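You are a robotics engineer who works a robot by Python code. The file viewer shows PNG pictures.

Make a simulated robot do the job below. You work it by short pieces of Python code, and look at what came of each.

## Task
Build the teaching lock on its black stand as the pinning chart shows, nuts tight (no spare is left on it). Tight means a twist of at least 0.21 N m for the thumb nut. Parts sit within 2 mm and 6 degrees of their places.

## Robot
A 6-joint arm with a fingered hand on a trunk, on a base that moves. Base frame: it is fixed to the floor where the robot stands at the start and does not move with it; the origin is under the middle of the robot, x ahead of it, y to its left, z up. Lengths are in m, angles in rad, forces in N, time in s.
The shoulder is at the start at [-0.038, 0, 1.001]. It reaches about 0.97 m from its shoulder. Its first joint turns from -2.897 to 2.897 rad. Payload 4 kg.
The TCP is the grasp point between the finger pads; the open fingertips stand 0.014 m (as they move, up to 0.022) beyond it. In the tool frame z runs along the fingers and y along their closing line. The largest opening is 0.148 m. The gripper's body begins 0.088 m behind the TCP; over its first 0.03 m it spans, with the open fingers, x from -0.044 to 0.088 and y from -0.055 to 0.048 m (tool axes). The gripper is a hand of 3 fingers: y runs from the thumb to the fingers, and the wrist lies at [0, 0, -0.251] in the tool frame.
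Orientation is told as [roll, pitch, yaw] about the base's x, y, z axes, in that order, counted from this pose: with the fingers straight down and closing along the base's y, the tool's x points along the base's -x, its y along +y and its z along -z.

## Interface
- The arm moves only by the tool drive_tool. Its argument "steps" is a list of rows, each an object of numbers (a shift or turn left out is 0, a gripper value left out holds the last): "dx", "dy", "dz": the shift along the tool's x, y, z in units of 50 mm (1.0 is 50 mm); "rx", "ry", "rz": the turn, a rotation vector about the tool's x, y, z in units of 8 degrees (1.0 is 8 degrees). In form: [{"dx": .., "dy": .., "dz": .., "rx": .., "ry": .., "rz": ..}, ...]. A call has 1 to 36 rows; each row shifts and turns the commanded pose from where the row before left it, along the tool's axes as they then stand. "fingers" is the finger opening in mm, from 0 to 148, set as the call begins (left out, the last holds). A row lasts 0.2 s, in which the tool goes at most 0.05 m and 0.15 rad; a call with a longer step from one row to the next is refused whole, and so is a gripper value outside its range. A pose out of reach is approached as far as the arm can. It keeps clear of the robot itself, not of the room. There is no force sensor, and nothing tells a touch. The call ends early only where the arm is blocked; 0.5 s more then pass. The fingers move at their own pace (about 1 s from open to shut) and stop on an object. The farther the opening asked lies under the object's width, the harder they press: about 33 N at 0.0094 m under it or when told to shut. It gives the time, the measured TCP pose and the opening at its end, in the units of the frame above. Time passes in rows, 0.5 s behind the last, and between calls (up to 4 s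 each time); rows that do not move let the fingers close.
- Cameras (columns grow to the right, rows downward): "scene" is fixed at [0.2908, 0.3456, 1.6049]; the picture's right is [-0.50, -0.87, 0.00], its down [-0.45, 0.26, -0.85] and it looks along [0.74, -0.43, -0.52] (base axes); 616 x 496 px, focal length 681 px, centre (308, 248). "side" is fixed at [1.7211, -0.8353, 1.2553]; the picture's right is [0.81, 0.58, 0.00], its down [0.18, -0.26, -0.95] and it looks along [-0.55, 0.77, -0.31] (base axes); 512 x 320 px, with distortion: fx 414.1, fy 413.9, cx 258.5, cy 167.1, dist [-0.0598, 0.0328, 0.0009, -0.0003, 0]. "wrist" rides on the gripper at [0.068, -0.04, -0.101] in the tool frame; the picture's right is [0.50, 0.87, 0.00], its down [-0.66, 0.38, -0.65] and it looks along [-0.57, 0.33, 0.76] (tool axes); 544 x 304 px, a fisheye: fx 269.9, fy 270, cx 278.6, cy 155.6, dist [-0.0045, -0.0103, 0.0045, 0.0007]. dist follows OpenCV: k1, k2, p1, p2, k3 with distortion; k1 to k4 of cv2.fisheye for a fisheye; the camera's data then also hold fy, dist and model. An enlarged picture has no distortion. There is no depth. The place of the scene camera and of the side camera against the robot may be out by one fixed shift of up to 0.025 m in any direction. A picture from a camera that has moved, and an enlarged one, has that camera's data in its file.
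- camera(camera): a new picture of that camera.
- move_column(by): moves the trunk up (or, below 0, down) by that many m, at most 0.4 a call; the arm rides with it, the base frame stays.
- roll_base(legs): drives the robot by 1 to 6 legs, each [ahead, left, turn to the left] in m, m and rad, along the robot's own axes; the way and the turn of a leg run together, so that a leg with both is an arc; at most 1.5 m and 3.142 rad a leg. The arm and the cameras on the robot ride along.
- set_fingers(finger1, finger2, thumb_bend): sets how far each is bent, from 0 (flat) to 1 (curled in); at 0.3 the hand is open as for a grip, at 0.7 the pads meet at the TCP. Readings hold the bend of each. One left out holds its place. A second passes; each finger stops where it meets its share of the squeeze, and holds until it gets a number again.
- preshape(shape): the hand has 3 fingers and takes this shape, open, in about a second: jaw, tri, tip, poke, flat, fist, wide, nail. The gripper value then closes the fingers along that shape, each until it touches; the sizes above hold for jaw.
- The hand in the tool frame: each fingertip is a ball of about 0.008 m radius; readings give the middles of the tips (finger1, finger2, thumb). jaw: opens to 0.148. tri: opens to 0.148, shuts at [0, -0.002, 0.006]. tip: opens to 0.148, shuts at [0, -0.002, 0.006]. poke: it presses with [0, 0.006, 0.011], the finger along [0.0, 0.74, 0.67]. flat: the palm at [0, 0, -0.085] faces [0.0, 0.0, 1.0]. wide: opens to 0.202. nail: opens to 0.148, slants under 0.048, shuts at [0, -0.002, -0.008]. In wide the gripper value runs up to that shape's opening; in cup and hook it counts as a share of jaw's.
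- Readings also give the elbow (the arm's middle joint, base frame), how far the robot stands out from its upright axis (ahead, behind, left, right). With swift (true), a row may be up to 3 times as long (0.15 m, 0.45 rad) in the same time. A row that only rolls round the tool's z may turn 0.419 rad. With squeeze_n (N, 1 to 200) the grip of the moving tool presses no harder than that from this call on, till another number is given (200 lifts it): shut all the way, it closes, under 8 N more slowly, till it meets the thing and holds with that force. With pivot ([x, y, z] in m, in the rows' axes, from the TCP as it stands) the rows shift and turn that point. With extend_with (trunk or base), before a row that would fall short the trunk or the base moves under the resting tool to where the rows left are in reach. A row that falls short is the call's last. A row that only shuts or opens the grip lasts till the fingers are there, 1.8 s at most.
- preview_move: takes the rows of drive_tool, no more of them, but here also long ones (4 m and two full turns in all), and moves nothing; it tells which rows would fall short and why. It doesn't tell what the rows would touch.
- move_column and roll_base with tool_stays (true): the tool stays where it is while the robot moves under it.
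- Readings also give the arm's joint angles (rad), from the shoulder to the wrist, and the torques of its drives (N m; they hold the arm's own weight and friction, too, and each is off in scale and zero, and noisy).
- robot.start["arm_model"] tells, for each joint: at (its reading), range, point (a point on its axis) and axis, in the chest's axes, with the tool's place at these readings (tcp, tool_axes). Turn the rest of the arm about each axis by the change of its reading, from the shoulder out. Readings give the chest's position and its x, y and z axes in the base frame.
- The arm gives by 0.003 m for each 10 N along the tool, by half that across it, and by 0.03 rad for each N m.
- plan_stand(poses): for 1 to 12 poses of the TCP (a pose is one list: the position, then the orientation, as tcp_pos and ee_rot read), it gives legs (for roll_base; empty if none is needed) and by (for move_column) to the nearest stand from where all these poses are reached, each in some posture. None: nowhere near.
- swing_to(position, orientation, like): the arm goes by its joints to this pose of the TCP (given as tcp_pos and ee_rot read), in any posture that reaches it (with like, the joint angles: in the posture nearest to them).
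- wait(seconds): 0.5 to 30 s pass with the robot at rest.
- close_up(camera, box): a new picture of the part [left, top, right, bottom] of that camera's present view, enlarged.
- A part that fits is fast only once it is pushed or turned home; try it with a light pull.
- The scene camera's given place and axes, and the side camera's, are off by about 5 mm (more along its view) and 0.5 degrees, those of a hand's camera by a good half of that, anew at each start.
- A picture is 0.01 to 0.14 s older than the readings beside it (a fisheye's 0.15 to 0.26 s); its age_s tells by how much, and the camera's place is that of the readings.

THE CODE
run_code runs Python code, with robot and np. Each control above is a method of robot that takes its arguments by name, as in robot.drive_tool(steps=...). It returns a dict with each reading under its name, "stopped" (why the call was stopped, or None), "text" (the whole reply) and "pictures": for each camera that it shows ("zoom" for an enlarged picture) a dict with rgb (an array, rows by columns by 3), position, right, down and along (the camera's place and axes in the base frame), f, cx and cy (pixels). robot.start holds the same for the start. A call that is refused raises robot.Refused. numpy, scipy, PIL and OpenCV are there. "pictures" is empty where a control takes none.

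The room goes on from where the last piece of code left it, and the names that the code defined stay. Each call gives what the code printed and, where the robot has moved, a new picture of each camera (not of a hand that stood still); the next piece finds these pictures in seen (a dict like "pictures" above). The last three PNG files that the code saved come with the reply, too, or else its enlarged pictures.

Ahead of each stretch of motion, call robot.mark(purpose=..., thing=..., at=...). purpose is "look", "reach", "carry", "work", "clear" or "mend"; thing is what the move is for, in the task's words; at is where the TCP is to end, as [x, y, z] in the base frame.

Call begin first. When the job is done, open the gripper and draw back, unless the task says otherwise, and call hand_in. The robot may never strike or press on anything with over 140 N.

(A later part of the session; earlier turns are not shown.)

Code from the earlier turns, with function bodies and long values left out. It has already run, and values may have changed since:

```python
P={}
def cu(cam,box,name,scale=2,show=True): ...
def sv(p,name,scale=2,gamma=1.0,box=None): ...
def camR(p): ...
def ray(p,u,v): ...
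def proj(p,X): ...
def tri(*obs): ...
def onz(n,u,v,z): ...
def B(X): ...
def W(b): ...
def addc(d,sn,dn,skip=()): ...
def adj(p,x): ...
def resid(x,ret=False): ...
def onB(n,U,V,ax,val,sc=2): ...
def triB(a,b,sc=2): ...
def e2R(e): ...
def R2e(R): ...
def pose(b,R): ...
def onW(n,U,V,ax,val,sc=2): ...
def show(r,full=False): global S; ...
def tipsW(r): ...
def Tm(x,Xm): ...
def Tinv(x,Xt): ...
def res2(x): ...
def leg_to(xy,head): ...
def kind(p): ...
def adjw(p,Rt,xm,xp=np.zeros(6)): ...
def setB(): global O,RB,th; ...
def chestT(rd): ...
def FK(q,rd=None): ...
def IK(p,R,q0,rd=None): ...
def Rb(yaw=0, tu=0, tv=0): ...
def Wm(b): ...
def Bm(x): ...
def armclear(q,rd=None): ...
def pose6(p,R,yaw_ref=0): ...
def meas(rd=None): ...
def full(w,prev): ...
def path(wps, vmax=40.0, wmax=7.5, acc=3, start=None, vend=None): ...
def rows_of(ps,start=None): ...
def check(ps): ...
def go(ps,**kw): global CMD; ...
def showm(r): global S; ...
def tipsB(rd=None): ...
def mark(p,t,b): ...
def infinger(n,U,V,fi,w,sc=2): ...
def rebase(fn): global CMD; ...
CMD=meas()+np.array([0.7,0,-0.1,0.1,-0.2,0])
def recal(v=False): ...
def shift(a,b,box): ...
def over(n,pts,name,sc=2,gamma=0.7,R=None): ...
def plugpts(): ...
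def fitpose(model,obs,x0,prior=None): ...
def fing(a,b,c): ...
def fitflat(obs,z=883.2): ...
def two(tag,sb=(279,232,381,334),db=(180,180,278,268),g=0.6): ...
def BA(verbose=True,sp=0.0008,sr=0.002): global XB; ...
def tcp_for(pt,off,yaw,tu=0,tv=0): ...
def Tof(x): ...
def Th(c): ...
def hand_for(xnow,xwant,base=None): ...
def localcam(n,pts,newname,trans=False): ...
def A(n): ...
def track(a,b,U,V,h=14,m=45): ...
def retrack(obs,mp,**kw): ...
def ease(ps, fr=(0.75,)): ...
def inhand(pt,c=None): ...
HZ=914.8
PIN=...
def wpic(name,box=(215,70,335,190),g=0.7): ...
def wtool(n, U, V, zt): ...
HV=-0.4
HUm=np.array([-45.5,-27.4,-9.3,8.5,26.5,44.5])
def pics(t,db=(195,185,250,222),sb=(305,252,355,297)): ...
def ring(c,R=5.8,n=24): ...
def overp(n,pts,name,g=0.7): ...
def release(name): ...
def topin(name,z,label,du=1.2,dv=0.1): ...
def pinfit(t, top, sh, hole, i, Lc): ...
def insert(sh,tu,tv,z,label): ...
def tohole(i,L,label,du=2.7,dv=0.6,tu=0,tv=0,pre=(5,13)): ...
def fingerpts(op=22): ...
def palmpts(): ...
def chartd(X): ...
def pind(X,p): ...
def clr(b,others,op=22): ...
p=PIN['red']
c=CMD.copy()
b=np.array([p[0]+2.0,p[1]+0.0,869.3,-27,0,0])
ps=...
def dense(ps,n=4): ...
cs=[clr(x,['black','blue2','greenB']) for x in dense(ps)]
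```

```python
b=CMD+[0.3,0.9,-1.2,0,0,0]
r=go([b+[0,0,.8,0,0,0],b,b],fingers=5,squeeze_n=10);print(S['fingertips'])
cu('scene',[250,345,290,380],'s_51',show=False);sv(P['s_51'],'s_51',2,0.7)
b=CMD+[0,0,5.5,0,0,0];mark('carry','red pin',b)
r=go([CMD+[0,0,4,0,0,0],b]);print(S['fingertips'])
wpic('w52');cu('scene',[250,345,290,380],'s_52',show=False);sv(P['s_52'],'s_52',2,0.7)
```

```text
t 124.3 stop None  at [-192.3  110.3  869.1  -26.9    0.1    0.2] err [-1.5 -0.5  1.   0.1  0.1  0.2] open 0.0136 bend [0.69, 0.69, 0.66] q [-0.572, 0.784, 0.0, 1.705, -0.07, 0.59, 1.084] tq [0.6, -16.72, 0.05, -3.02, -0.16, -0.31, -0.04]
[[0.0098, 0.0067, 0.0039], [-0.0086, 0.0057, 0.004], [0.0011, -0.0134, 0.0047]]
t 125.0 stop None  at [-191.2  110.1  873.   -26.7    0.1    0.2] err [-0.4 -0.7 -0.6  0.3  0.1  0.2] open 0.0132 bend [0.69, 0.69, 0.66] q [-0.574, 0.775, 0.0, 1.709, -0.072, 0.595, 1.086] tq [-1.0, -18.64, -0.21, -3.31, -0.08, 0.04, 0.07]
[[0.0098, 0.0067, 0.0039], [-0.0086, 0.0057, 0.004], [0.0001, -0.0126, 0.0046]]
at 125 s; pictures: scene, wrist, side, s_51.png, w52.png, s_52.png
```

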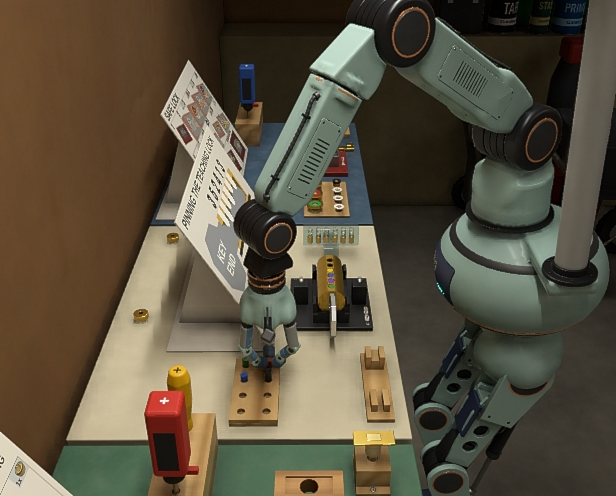

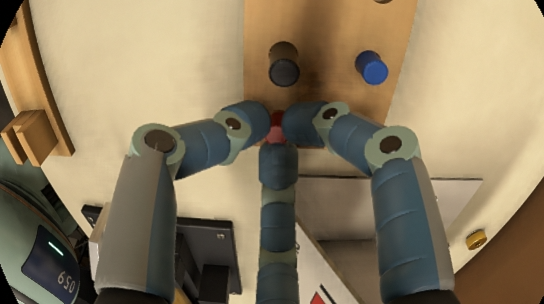

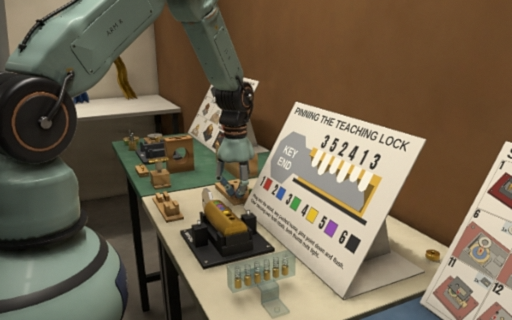

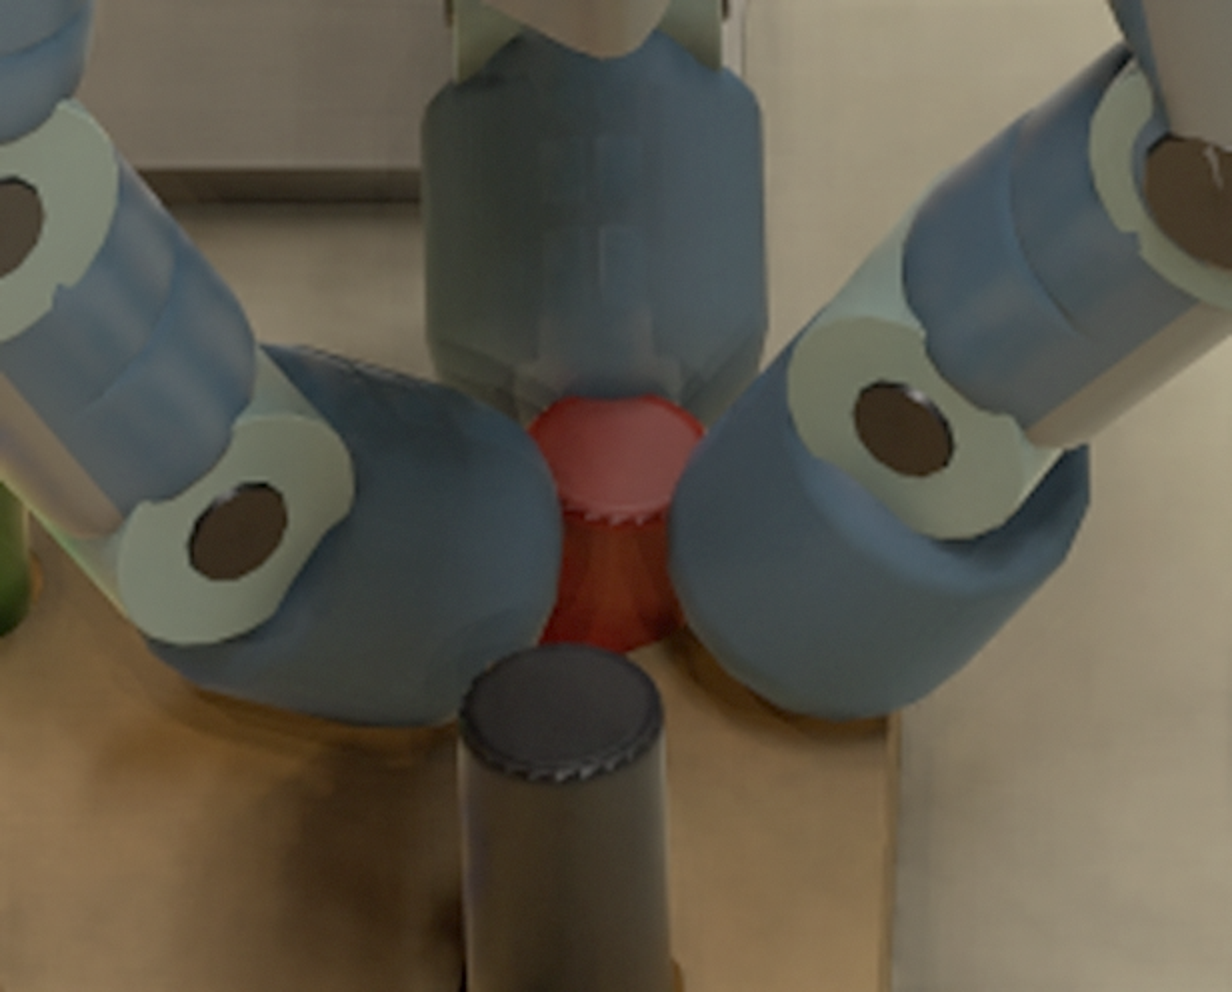

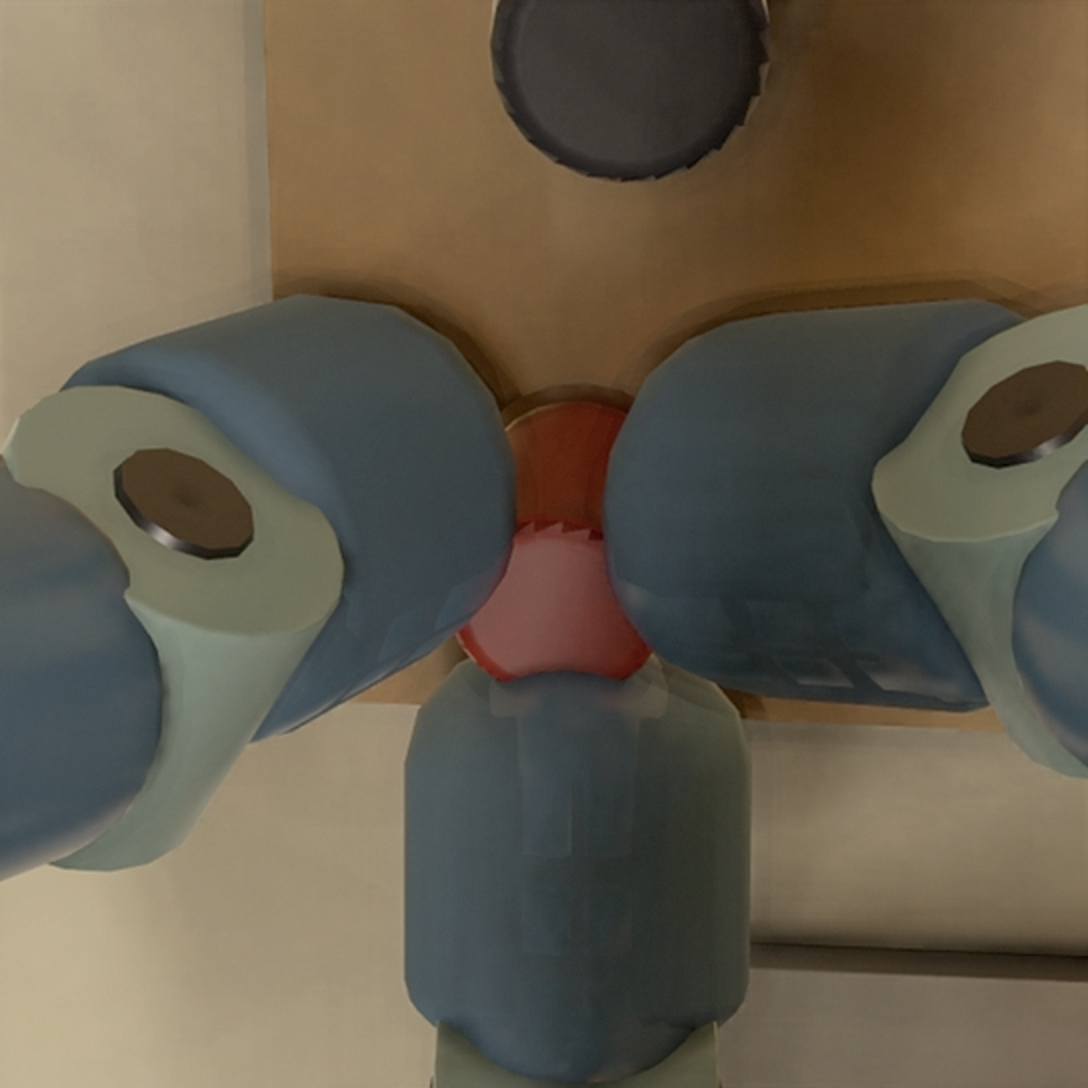

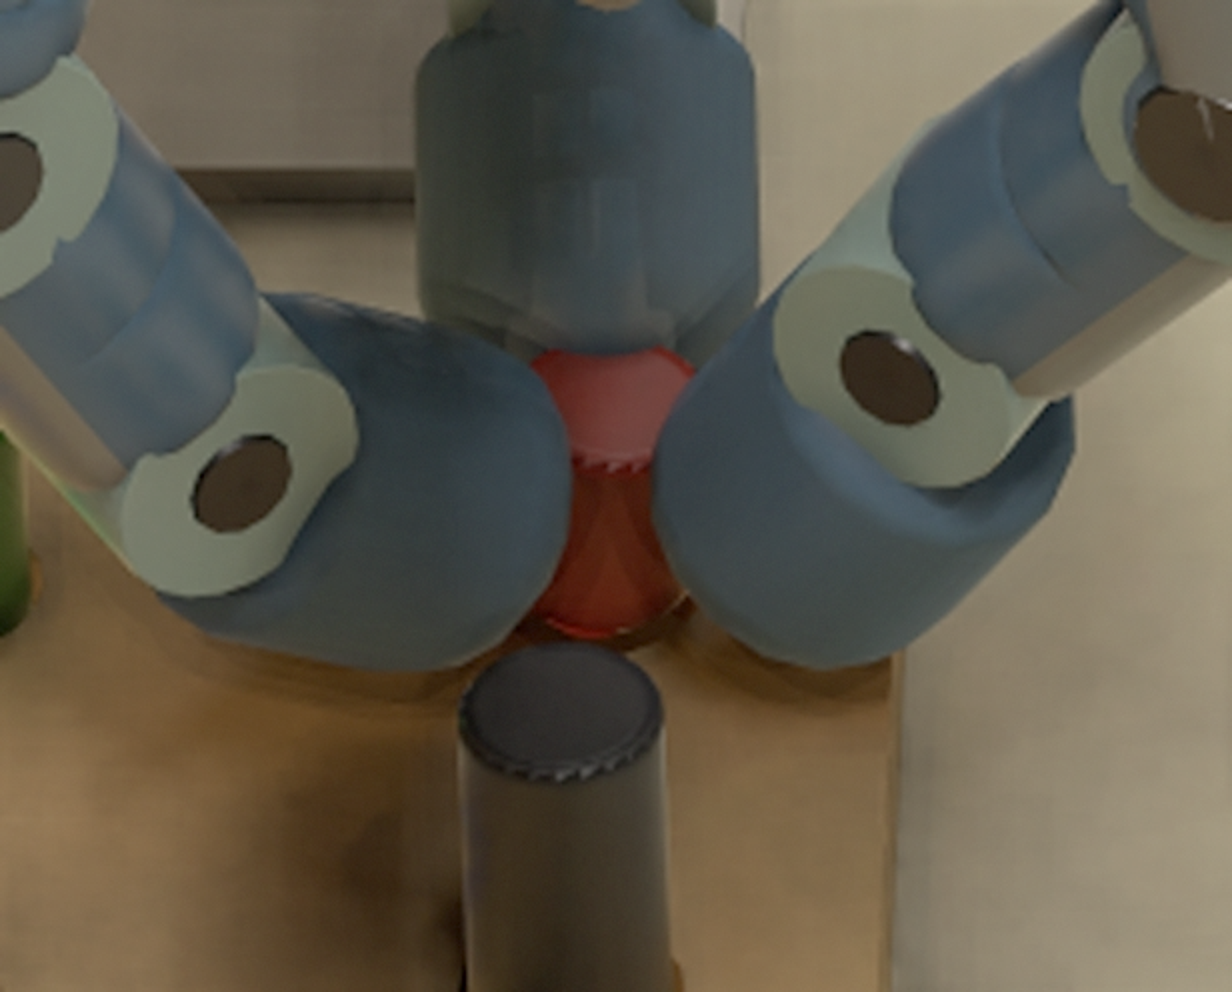

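```python
b0=CMD.copy();b=np.array([HUm[4]+2.7,HV+1.2,HZ+23+5,0,0,0])
ps=[b0+[0,0,6,0,0,0]]
ps+=ease(path([b0+[0,-1,24,0,0,0],[-180,92,935,-25,0,0],[-130,55,958,-18,0,0],[b[0]-35,8,960,-3,0,0],[b[0],b[1],b[2]+6,0,0,0],b],vmax=32,start=ps[-1]))
cs=[clr(x,['black','blue2','greenB'],11) for x in dense(ps)];print({k:min(c[k] for c in cs) for k in cs[0]})
mark('carry','red pin to hole 5',b)
r=go(ps);pics('53',db=(203,191,258,228),sb=(305,245,355,290));print(S['fingertips'])
```

```text
{'chart': np.float64(14.1), 'black': np.float64(16.7), 'blue2': np.float64(21.9), 'greenB': np.float64(10.1)}
t 128.2 stop None  at [ 29.5   1.3 942.4  -0.2  -0.1   0. ] err [ 0.3  0.5 -0.4 -0.2 -0.1  0. ] open 0.0138 bend [0.69, 0.69, 0.66] q [-0.195, 0.318, 0.0, 2.361, -0.037, 0.391, 0.218] tq [-0.4, -12.01, 0.02, -2.29, -0.1, -0.03, 0.07]
[[0.0098, 0.0067, 0.0039], [-0.0086, 0.0057, 0.004], [0.0001, -0.0126, 0.0046]]
at 128 s; pictures: scene, wrist, side, w53.png, d_53.png, s_53.png
```

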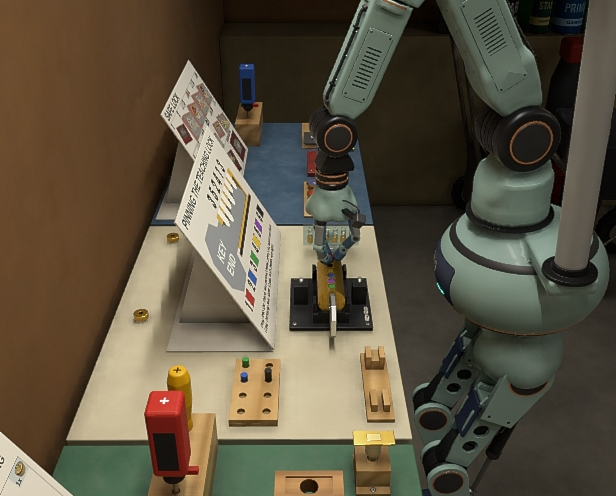

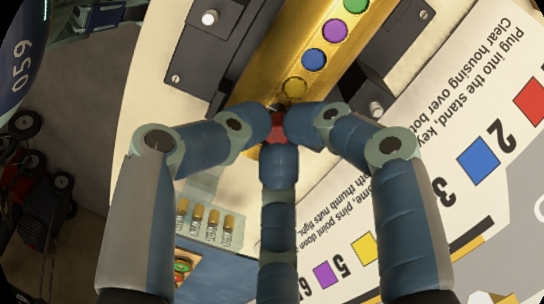

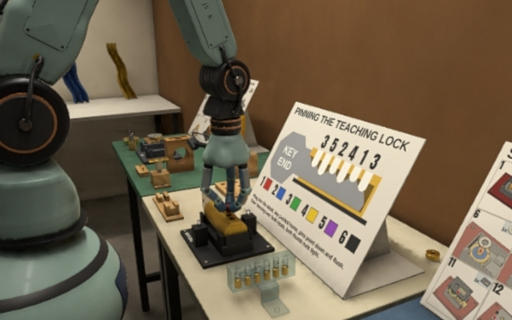

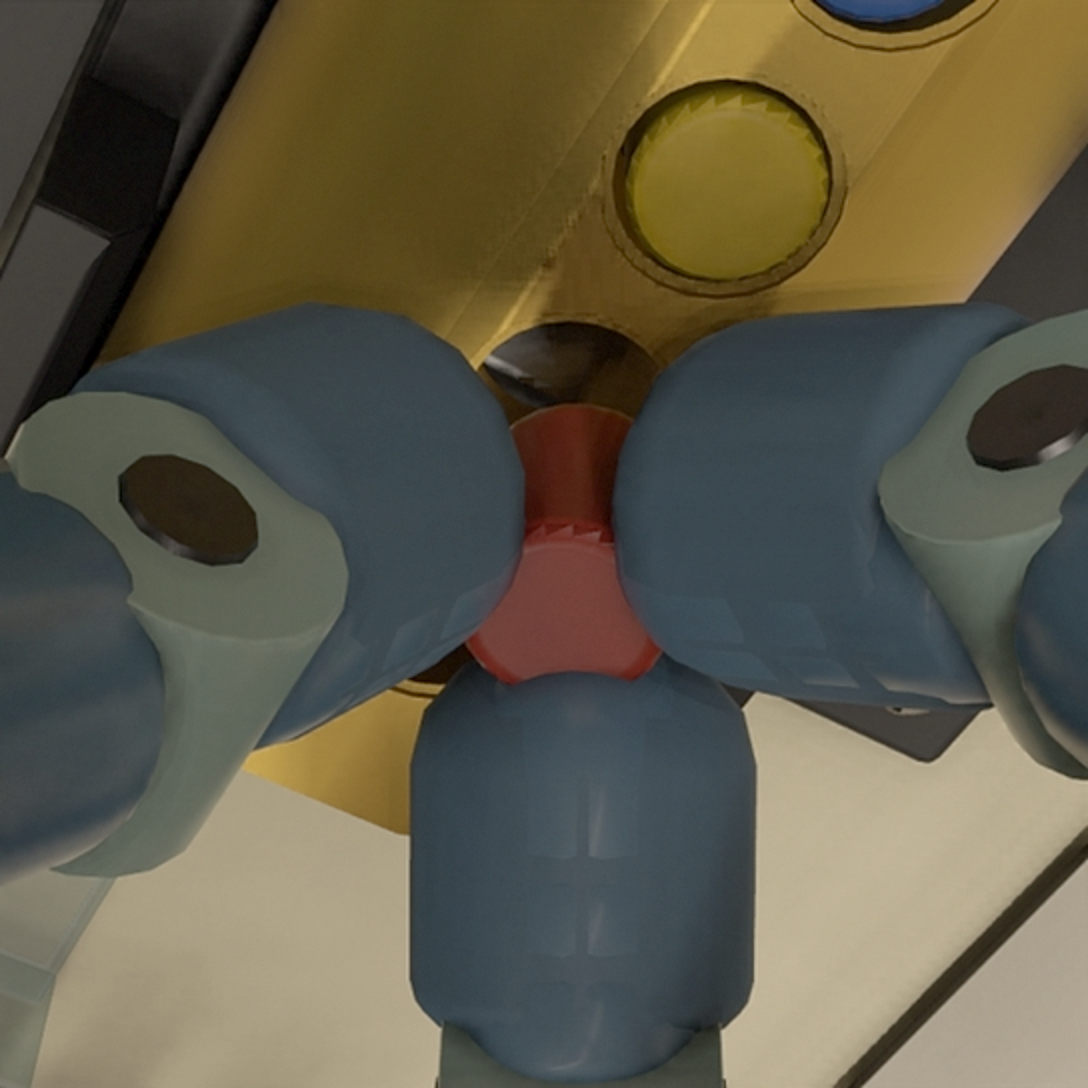

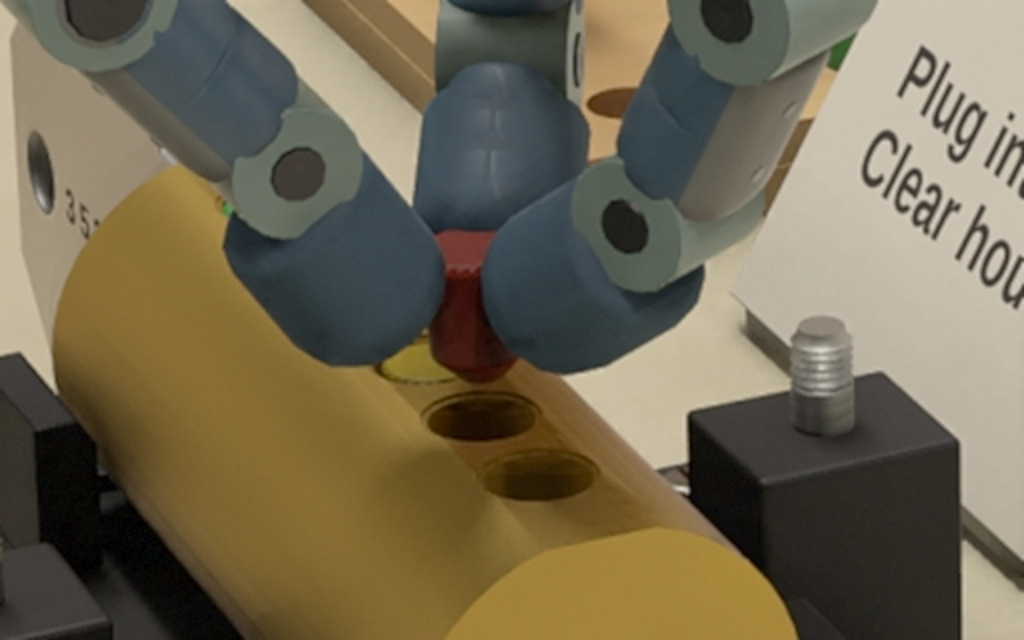

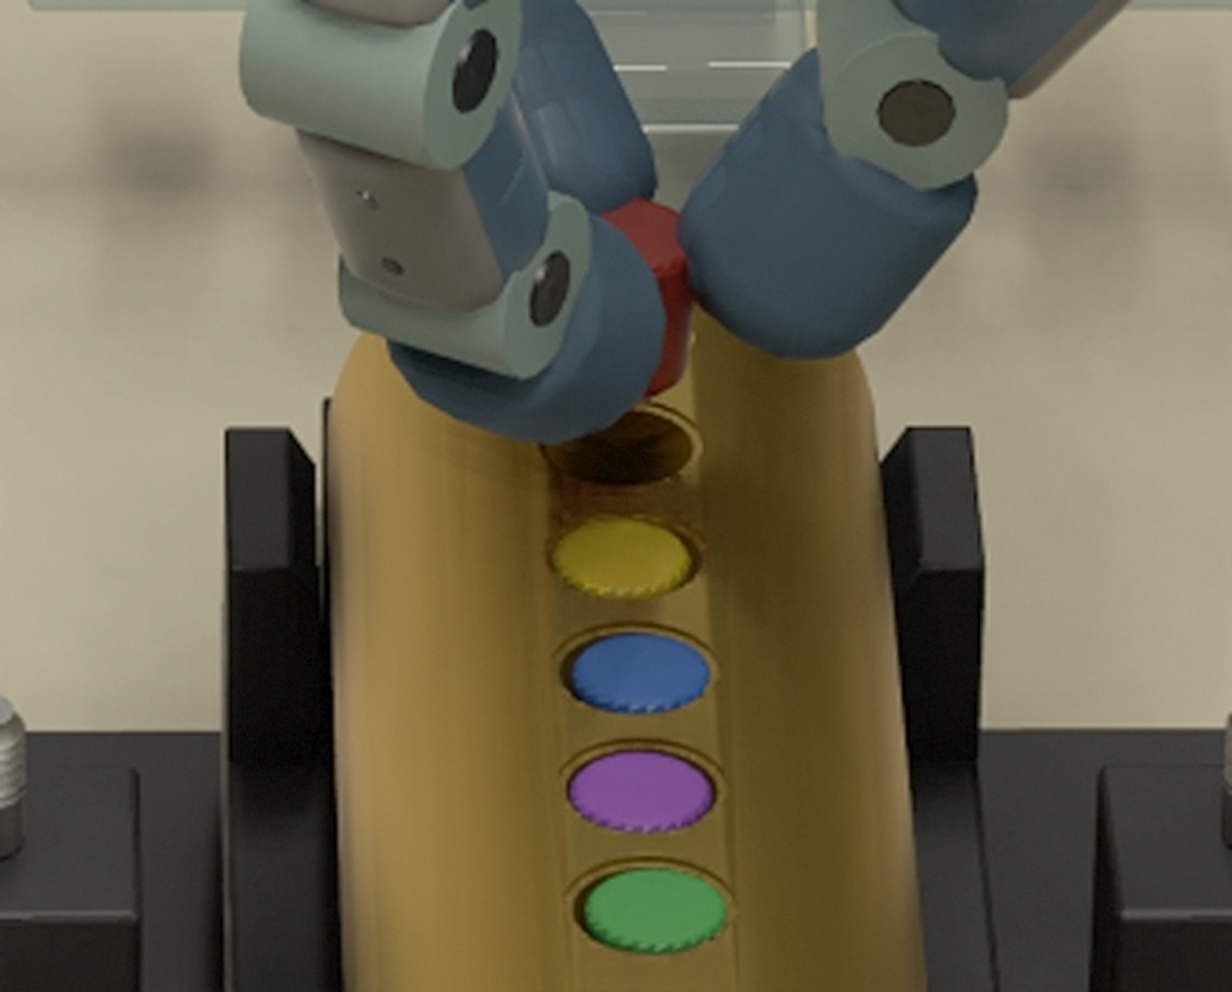

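```python
T,H,Lw,tu,tv=pinfit('53',[(475,251),(627,237)],[('d_53',479,347),('s_53',622,None)],[(482,416),(622,444)],4,12.8)
b=CMD+[0.2,0,0,0,0,0];b[2]=931.2;mark('carry','red pin into hole 5',b)
r=go(ease(path([b],vmax=5,acc=2)))
cu('side',[203,191,258,228],'d_54',show=False);sv(P['d_54'],'d_54',2,0.7);wpic('w54')
```

```text
top (array([ 26.3,  -0.3, 936.1]), np.float64(0.02)) hole (array([ 26.3,  -0.2, 914.8]), np.float64(0.08))
shoulder [ 25.9  -0.1 923.3] res [-0.2  0.5 -0.1]
tilt fix -0.8089917702059636 -1.7303497956655578 shift [0.  0.1]
t 129.4 stop None  at [ 28.1   2.2 930.8  -0.2  -0.1   0. ] err [-1.3  1.4 -0.4 -0.2 -0.1  0. ] open 0.0138 bend [0.69, 0.69, 0.66] q [-0.195, 0.349, 0.0, 2.363, -0.042, 0.358, 0.223] tq [-0.04, -12.25, -0.15, -1.96, -0.05, -0.07, 0.02]
at 129 s; pictures: scene, wrist, side, d_54.png, w54.png
```

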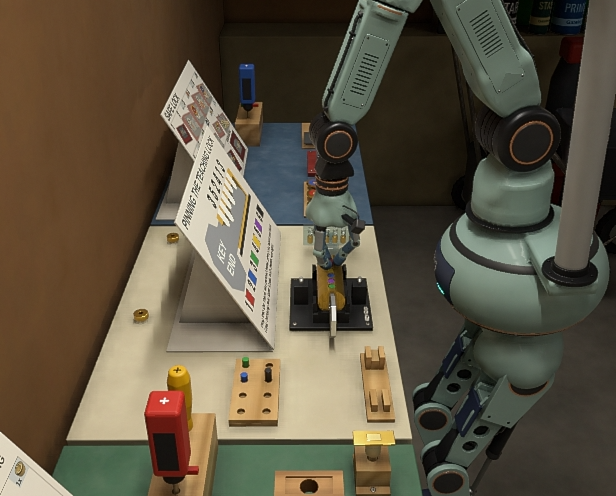

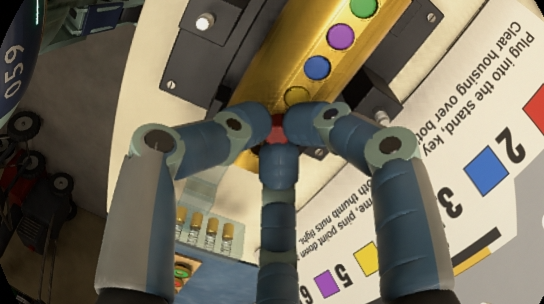

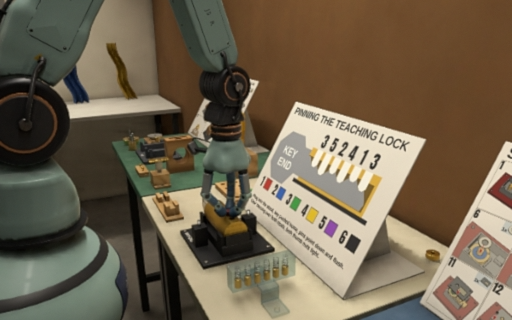

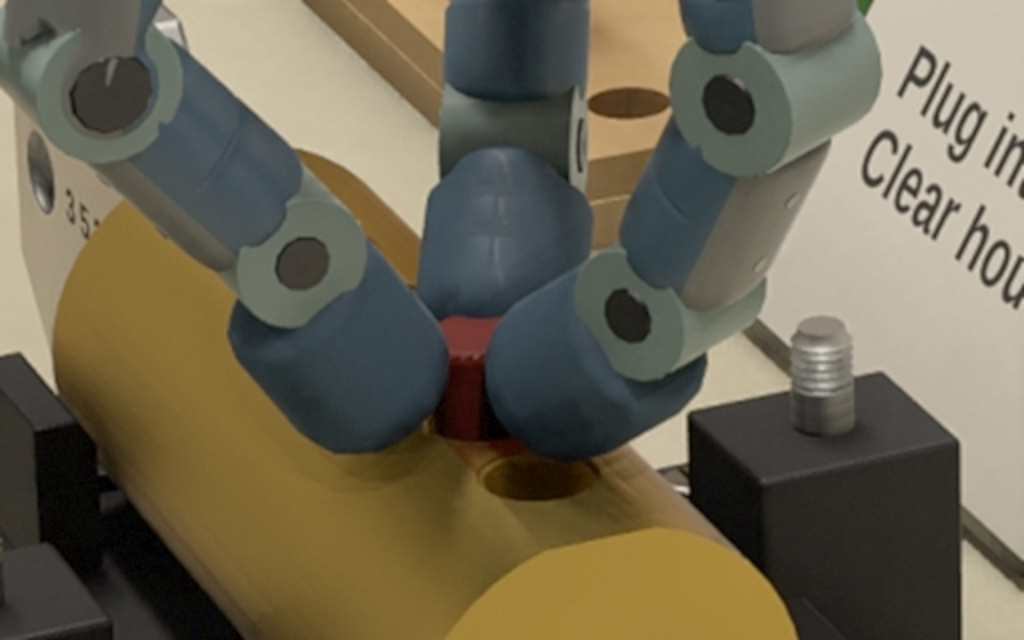

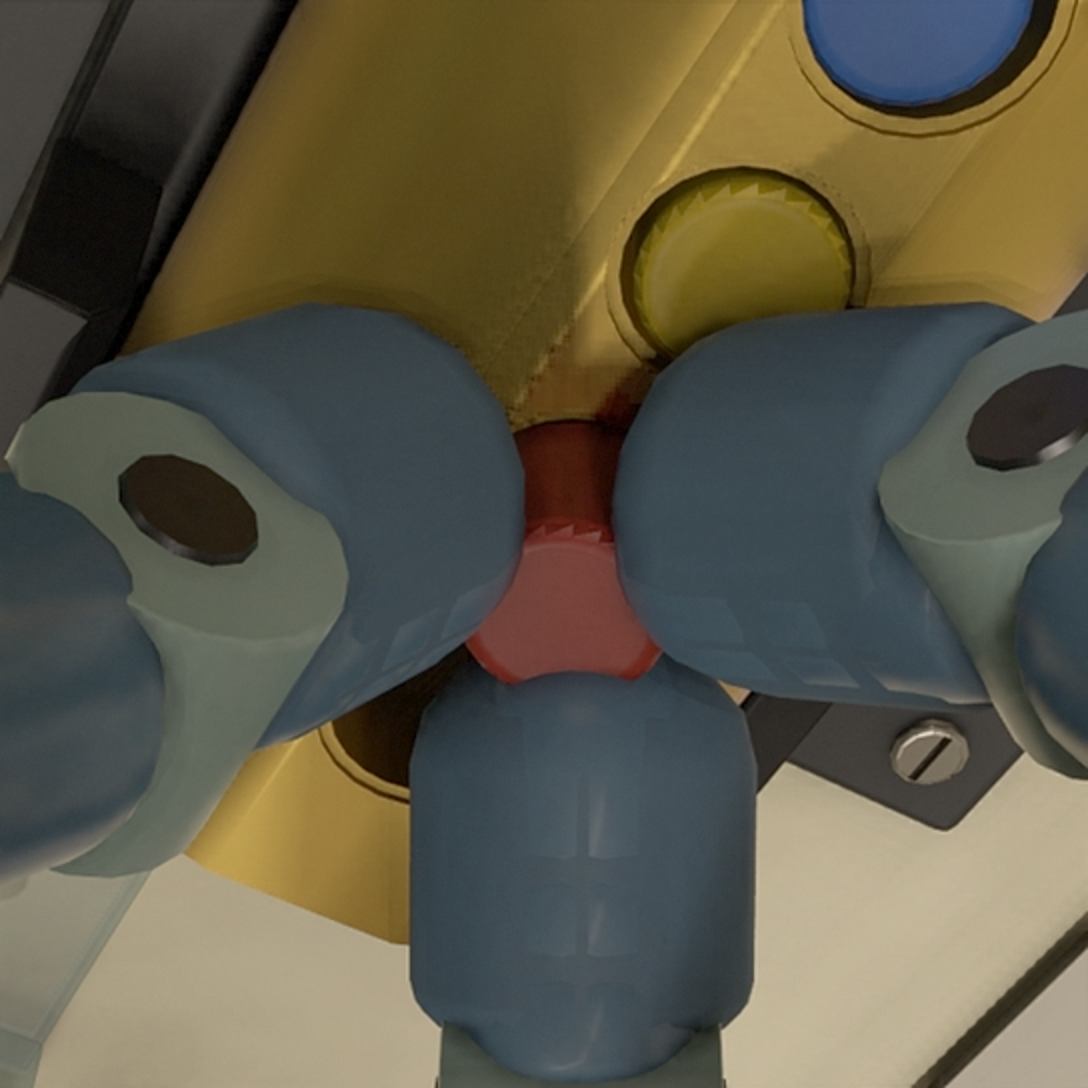

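```python
b=CMD.copy();mark('clear','red pin in hole 5',b);r=go([b+[0,0,.5,0,0,0],b+[0,0,1.5,0,0,0]],fingers=22)
cu('side',[203,191,258,228],'d_55',show=False);sv(P['d_55'],'d_55',2,0.7)
p=PIN['greenB'];c=CMD.copy();b=np.array([p[0]+2.2-0.9,p[1],870.6,-5,0,-6])
def mk(b): return path([[c[0]-6,c[1]+2,c[2]+14,0,0,0],[c[0]-35,c[1]+12,956,0,0,-1],[-140,58,952,-2,0,-4],[-198,110,930,-5,0,-6],[-204,140,905,-5,0,-6],[b[0]-3,b[1],887,-5,0,-6],b+[-0.3,0,7,0,0,0]],vmax=36)+[b+[0,0,2.5,0,0,0],b]
ps=mk(b)
for x in dense(ps,2): print(np.round(x),clr(x,['black','blue2']))
```

```text
t 130.9 stop None  at [ 28.7   0.5 931.6  -0.2   0.1  -0. ] err [-0.7 -0.3 -1.1 -0.2  0.1 -0. ] open 0.0221 bend [0.64, 0.65, 0.64] q [-0.195, 0.346, 0.0, 2.363, -0.04, 0.36, 0.223] tq [0.17, -11.34, 0.0, -2.27, -0.09, -0.03, 0.04]
[ 28.   1. 938.   0.   0.   0.] {'chart': np.float64(112.3), 'black': np.float64(233.4), 'blue2': np.float64(253.2)}
[ 26.   2. 944.   0.   0.   0.] {'chart': np.float64(114.5), 'black': np.float64(234.0), 'blue2': np.float64(253.8)}
[ 16.   5. 949.   0.   0.  -0.] {'chart': np.float64(114.3), 'black': np.float64(227.4), 'blue2': np.float64(247.4)}
[  7.   8. 954.   0.   0.  -1.] {'chart': np.float64(114.2), 'black': np.float64(221.2), 'blue2': np.float64(241.4)}
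[ -9.  14. 955.  -0.   0.  -1.] {'chart': np.float64(109.8), 'black': np.float64(206.5), 'blue2': np.float64(227.1)}
[-26.  19. 956.  -0.   0.  -2.] {'chart': np.float64(105.5), 'black': np.float64(192.4), 'blue2': np.float64(213.3)}
[-42.  24. 956.  -0.   0.  -2.] {'chart': np.float64(101.2), 'black': np.float64(178.2), 'blue2': np.float64(199.6)}
[-59.  29. 955.  -0.   0.  -2.] {'chart': np.float64(96.9), 'black': np.float64(164.7), 'blue2': np.float64(186.4)}
[-75.  34. 955.  -1.   0.  -3.] {'chart': np.float64(92.2), 'black': np.float64(151.4), 'blue2': np.float64(173.8)}
[-92.  38. 954.  -1.   0.  -3.] {'chart': np.float64(87.6), 'black': np.float64(136.6), 'blue2': np.float64(160.7)}
[-108.   44.  954.   -1.    0.   -3.] {'chart': np.float64(81.9), 'black': np.float64(121.5), 'blue2': np.float64(146.3)}
[-124.   50.  953.   -2.    0.   -4.] {'chart': np.float64(76.3), 'black': np.float64(107.0), 'blue2': np.float64(132.5)}
[-139.   59.  951.   -2.    0.   -4.] {'chart': np.float64(70.2), 'black': np.float64(92.7), 'blue2': np.float64(118.2)}
[-155.   67.  950.   -3.    0.   -4.] {'chart': np.float64(63.1), 'black': np.float64(79.4), 'blue2': np.float64(104.8)}
[-168.   77.  946.   -3.    0.   -5.] {'chart': np.float64(53.3), 'black': np.float64(65.9), 'blue2': np.float64(90.2)}
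[-181.   87.  942.   -4.    0.   -5.] {'chart': np.float64(46.7), 'black': np.float64(54.2), 'blue2': np.float64(76.5)}
[-190.  100.  935.   -5.    0.   -6.] {'chart': np.float64(38.9), 'black': np.float64(43.9), 'blue2': np.float64(61.8)}
[-199.  113.  928.   -5.    0.   -6.] {'chart': np.float64(29.4), 'black': np.float64(36.8), 'blue2': np.float64(48.5)}
[-201.  126.  917.   -5.    0.   -6.] {'chart': np.float64(17.2), 'black': np.float64(31.1), 'blue2': np.float64(34.2)}
[-204.  139.  906.   -5.    0.   -6.] {'chart': np.float64(11.9), 'black': np.float64(21.1), 'blue2': np.float64(22.2)}
[-200.  144.  898.   -5.    0.   -6.] {'chart': np.float64(8.5), 'black': np.float64(19.7), 'blue2': np.float64(14.7)}
[-196.  150.  889.   -5.    0.   -6.] {'chart': np.float64(8.8), 'black': np.float64(21.9), 'blue2': np.float64(10.7)}
[-194.  150.  883.   -5.    0.   -6.] {'chart': np.float64(8.5), 'black': np.float64(21.5), 'blue2': np.float64(8.7)}
[-192.  150.  878.   -5.    0.   -6.] {'chart': np.float64(8.4), 'black': np.float64(21.2), 'blue2': np.float64(8.2)}
[-192.  150.  875.   -5.    0.   -6.] {'chart': np.float64(8.7), 'black': np.float64(20.7), 'blue2': np.float64(7.7)}
[-192.  150.  873.   -5.    0.   -6.] {'chart': np.float64(9.2), 'black': np.float64(20.1), 'blue2': np.float64(7.2)}
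[-192.  150.  872.   -5.    0.   -6.] {'chart': np.float64(9.5), 'black': np.float64(19.8), 'blue2': np.float64(6.9)}
[-192.  150.  871.   -5.    0.   -6.] {'chart': np.float64(9.8), 'black': np.float64(19.3), 'blue2': np.float64(6.6)}
at 131 s; pictures: scene, wrist, side, d_55.png
```

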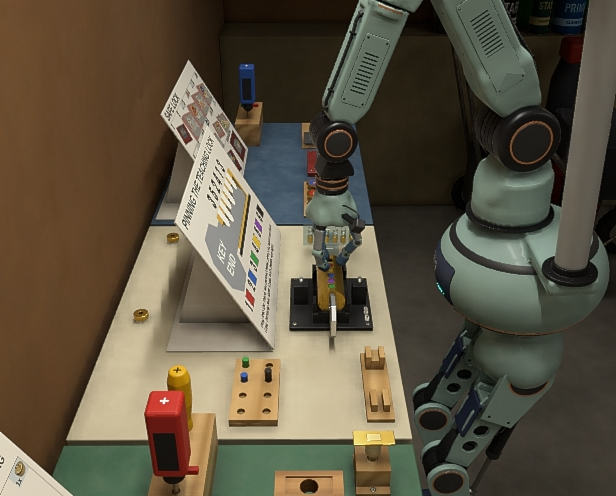

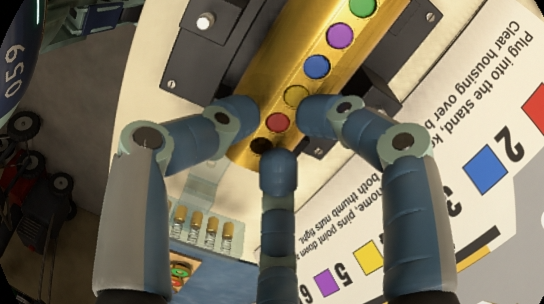

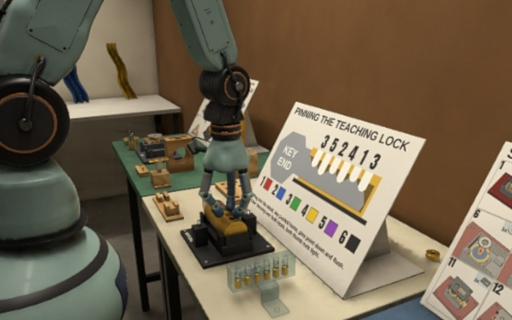

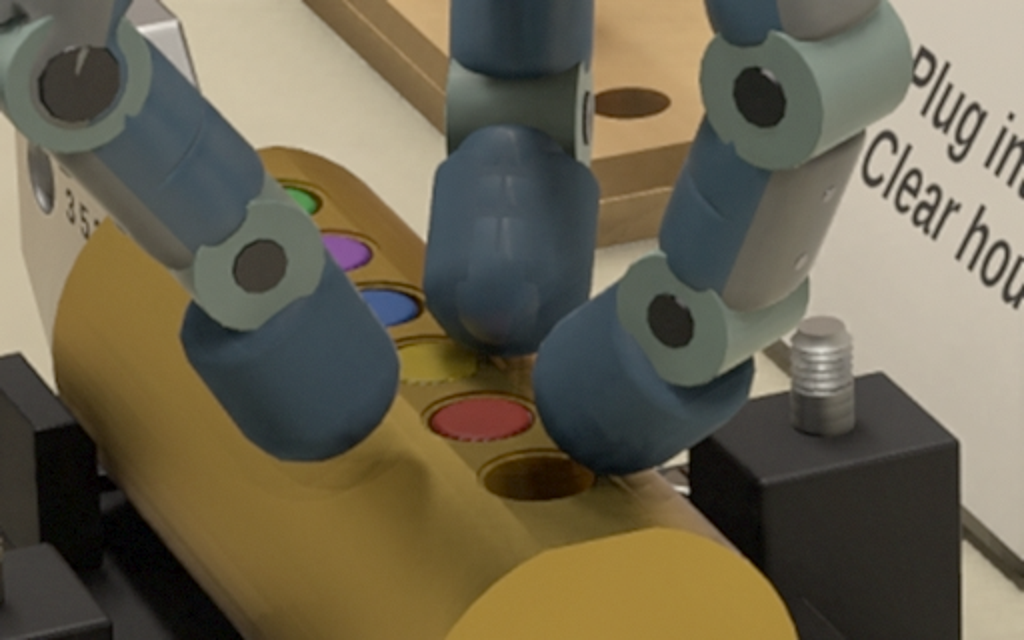

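```python
b[2]=871.0;ps=mk(b);mark('reach','green pin',b);r=go(ps)
wpic('w56');cu('side',[215,150,275,200],'d_56',show=False);sv(P['d_56'],'d_56',2,0.7)
cu('scene',[215,320,285,390],'s_56',show=False);sv(P['s_56'],'s_56',2,0.7)
print(tipsB())
```

```text
t 134.1 stop None  at [-194.8  149.9  871.7   -4.9    0.2   -6.1] err [-2.8  0.1  0.7  0.1  0.2 -0.1] open 0.0233 bend [0.64, 0.64, 0.64] q [-0.579, 0.871, 0.0, 1.501, -0.188, 0.771, 0.789] tq [-0.31, -19.1, -0.03, -2.87, -0.06, 0.17, -0.01]
[[-208.4  161.5  864.4]
 [-177.4  157.3  868.7]
 [-196.4  131.1  865. ]]
at 134 s; pictures: scene, wrist, side, w56.png, d_56.png, s_56.png
```

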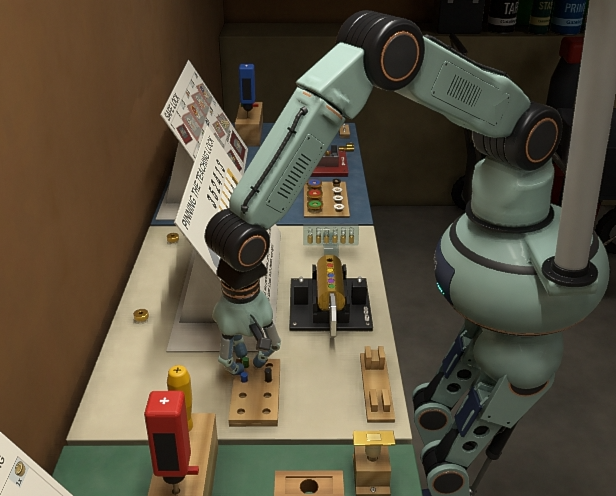

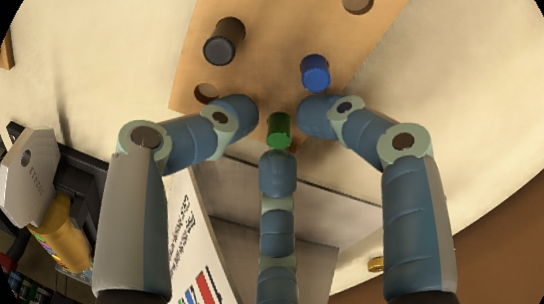

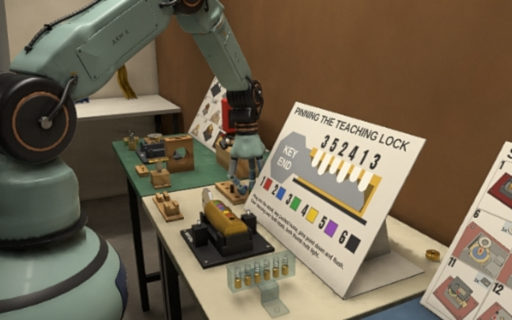

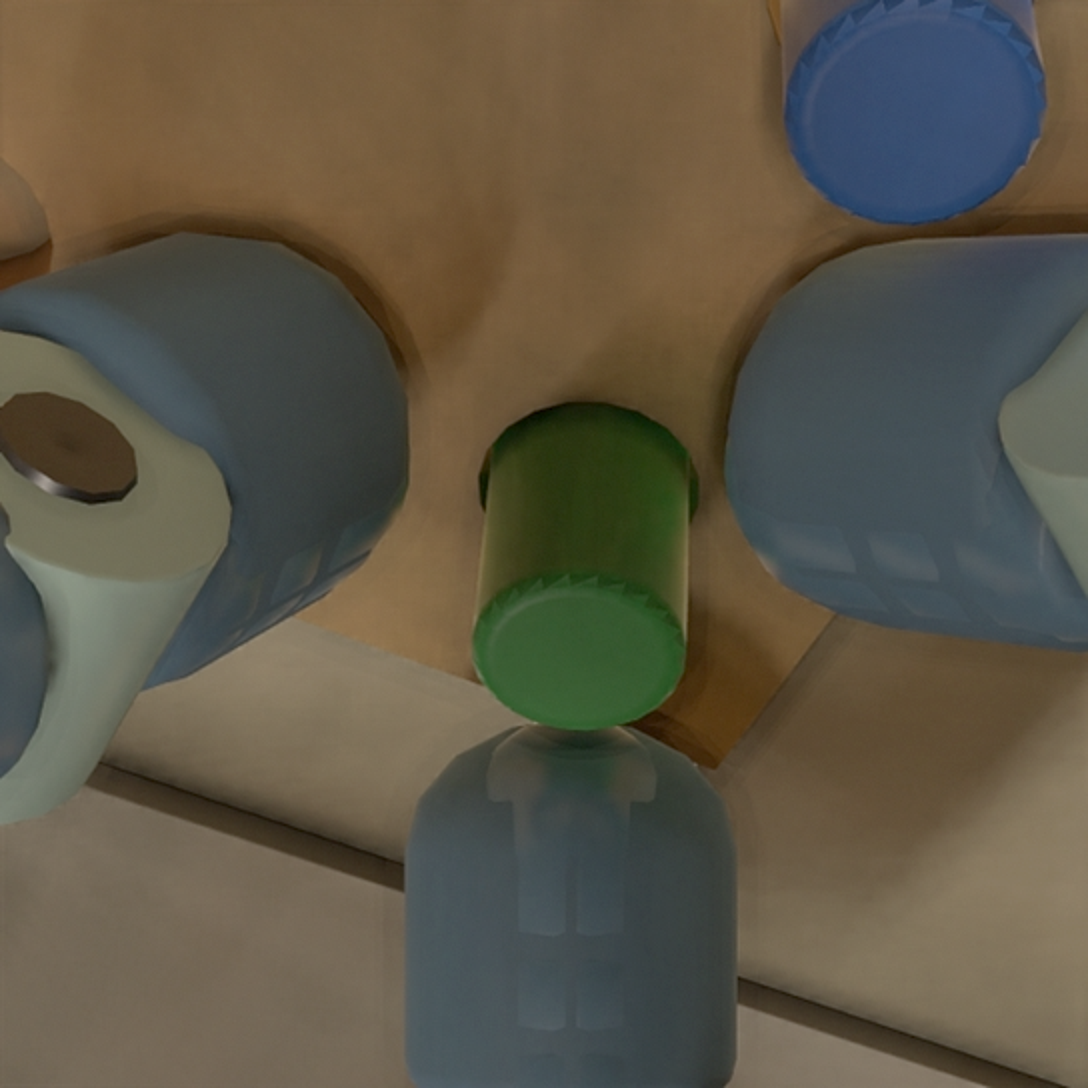

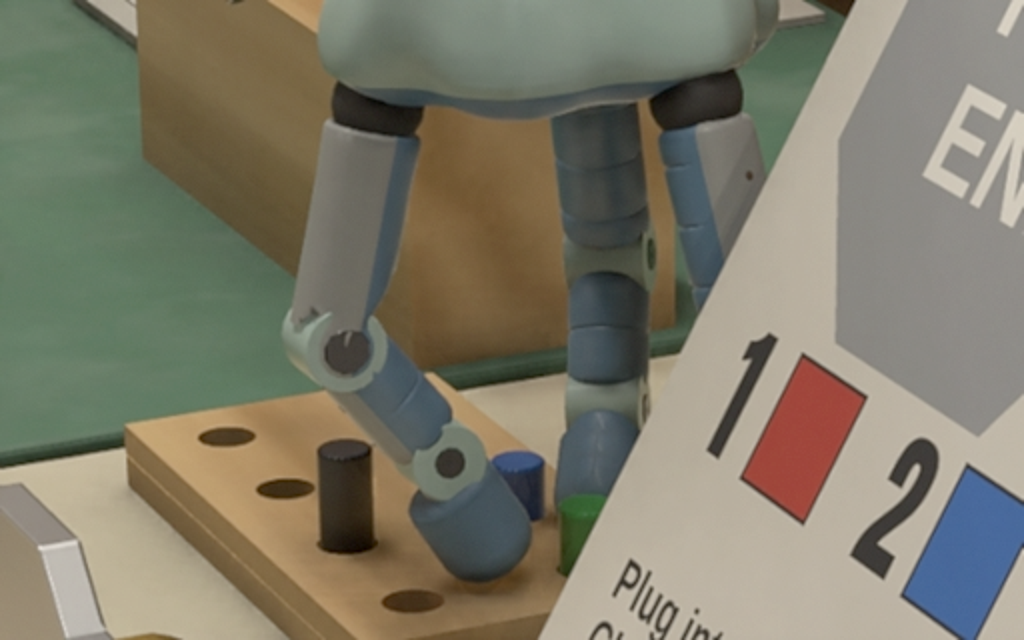

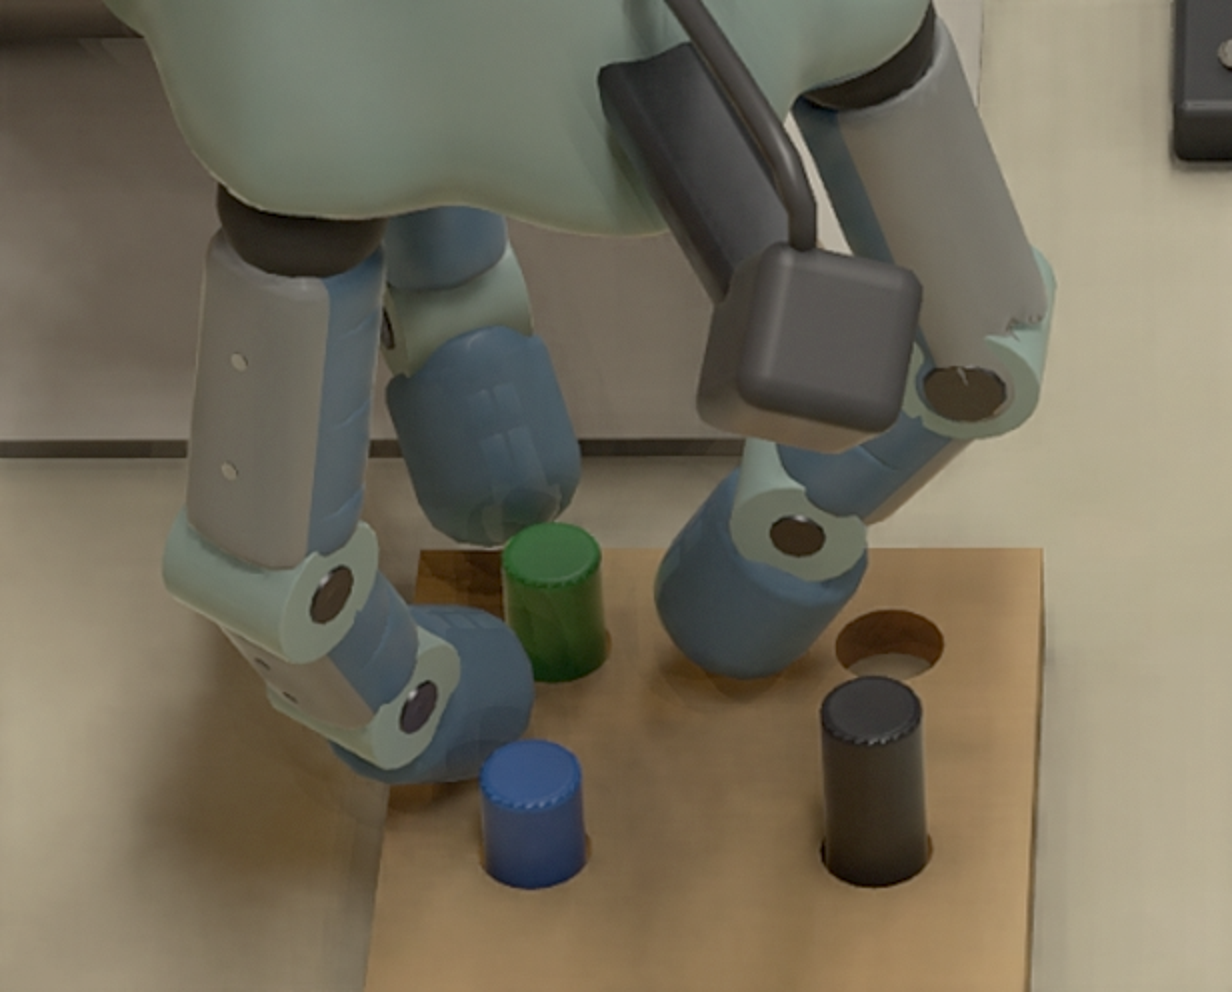

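```python
b=CMD+[0.8,0.5,-0.7,0,0,0]
r=go([b,b,b],fingers=5,squeeze_n=10);print(S['fingertips'])
b0=CMD.copy();b=np.array([HUm[5]+2.7-1.0,HV+1.0,HZ+24+5,0,0,-6])
ps=[b0+[0,0,4,0,0,0],b0+[0,0,11,0,0,0]]
ps+=ease(path([[-196,149,892,-5,0,-6],[-204,138,907,-5,0,-6],[-197,108,934,-5,0,-6],[-140,58,958,-2,0,-6],[b[0]-40,8,960,0,0,-6],[b[0],b[1],b[2]+6,0,0,-6],b],vmax=34,start=ps[-1]))
cs=[clr(x,['black','blue2'],11) for x in dense(ps)];print({k:min(c[k] for c in cs) for k in cs[0]})
if S['opening']>0.0075:
    mark('carry','green pin to hole 6',b)
    r=go(ps);pics('57',db=(206,194,261,231),sb=(305,240,355,285));print(S['fingertips'])
```

```text
t 135.2 stop None  at [-191.7  151.   870.    -4.9    0.2   -6.1] err [-0.5  0.7 -0.3  0.1  0.2 -0.1] open 0.0109 bend [0.68, 0.68, 0.68] q [-0.576, 0.873, 0.0, 1.499, -0.188, 0.771, 0.785] tq [-0.64, -19.74, 0.05, -3.37, -0.16, -0.08, 0.08]
[[0.0108, 0.0062, 0.0056], [-0.0101, 0.0055, 0.005], [-0.0004, -0.0127, 0.0058]]
{'chart': np.float64(8.8), 'black': np.float64(22.2), 'blue2': np.float64(9.9)}
t 138.7 stop None  at [ 43.4   1.4 943.4   0.    0.   -6.2] err [-2.8  0.8 -0.4  0.   0.  -0.2] open 0.0121 bend [0.69, 0.69, 0.67] q [-0.227, 0.319, 0.0, 2.358, -0.297, 0.431, 0.483] tq [-0.47, -11.36, -0.16, -2.13, -0.14, 0.1, 0.11]
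[[0.0105, 0.0065, 0.0047], [-0.0101, 0.0059, 0.0037], [-0.0004, -0.0111, 0.0054]]
at 139 s; pictures: scene, wrist, side, w57.png, d_57.png, s_57.png
```

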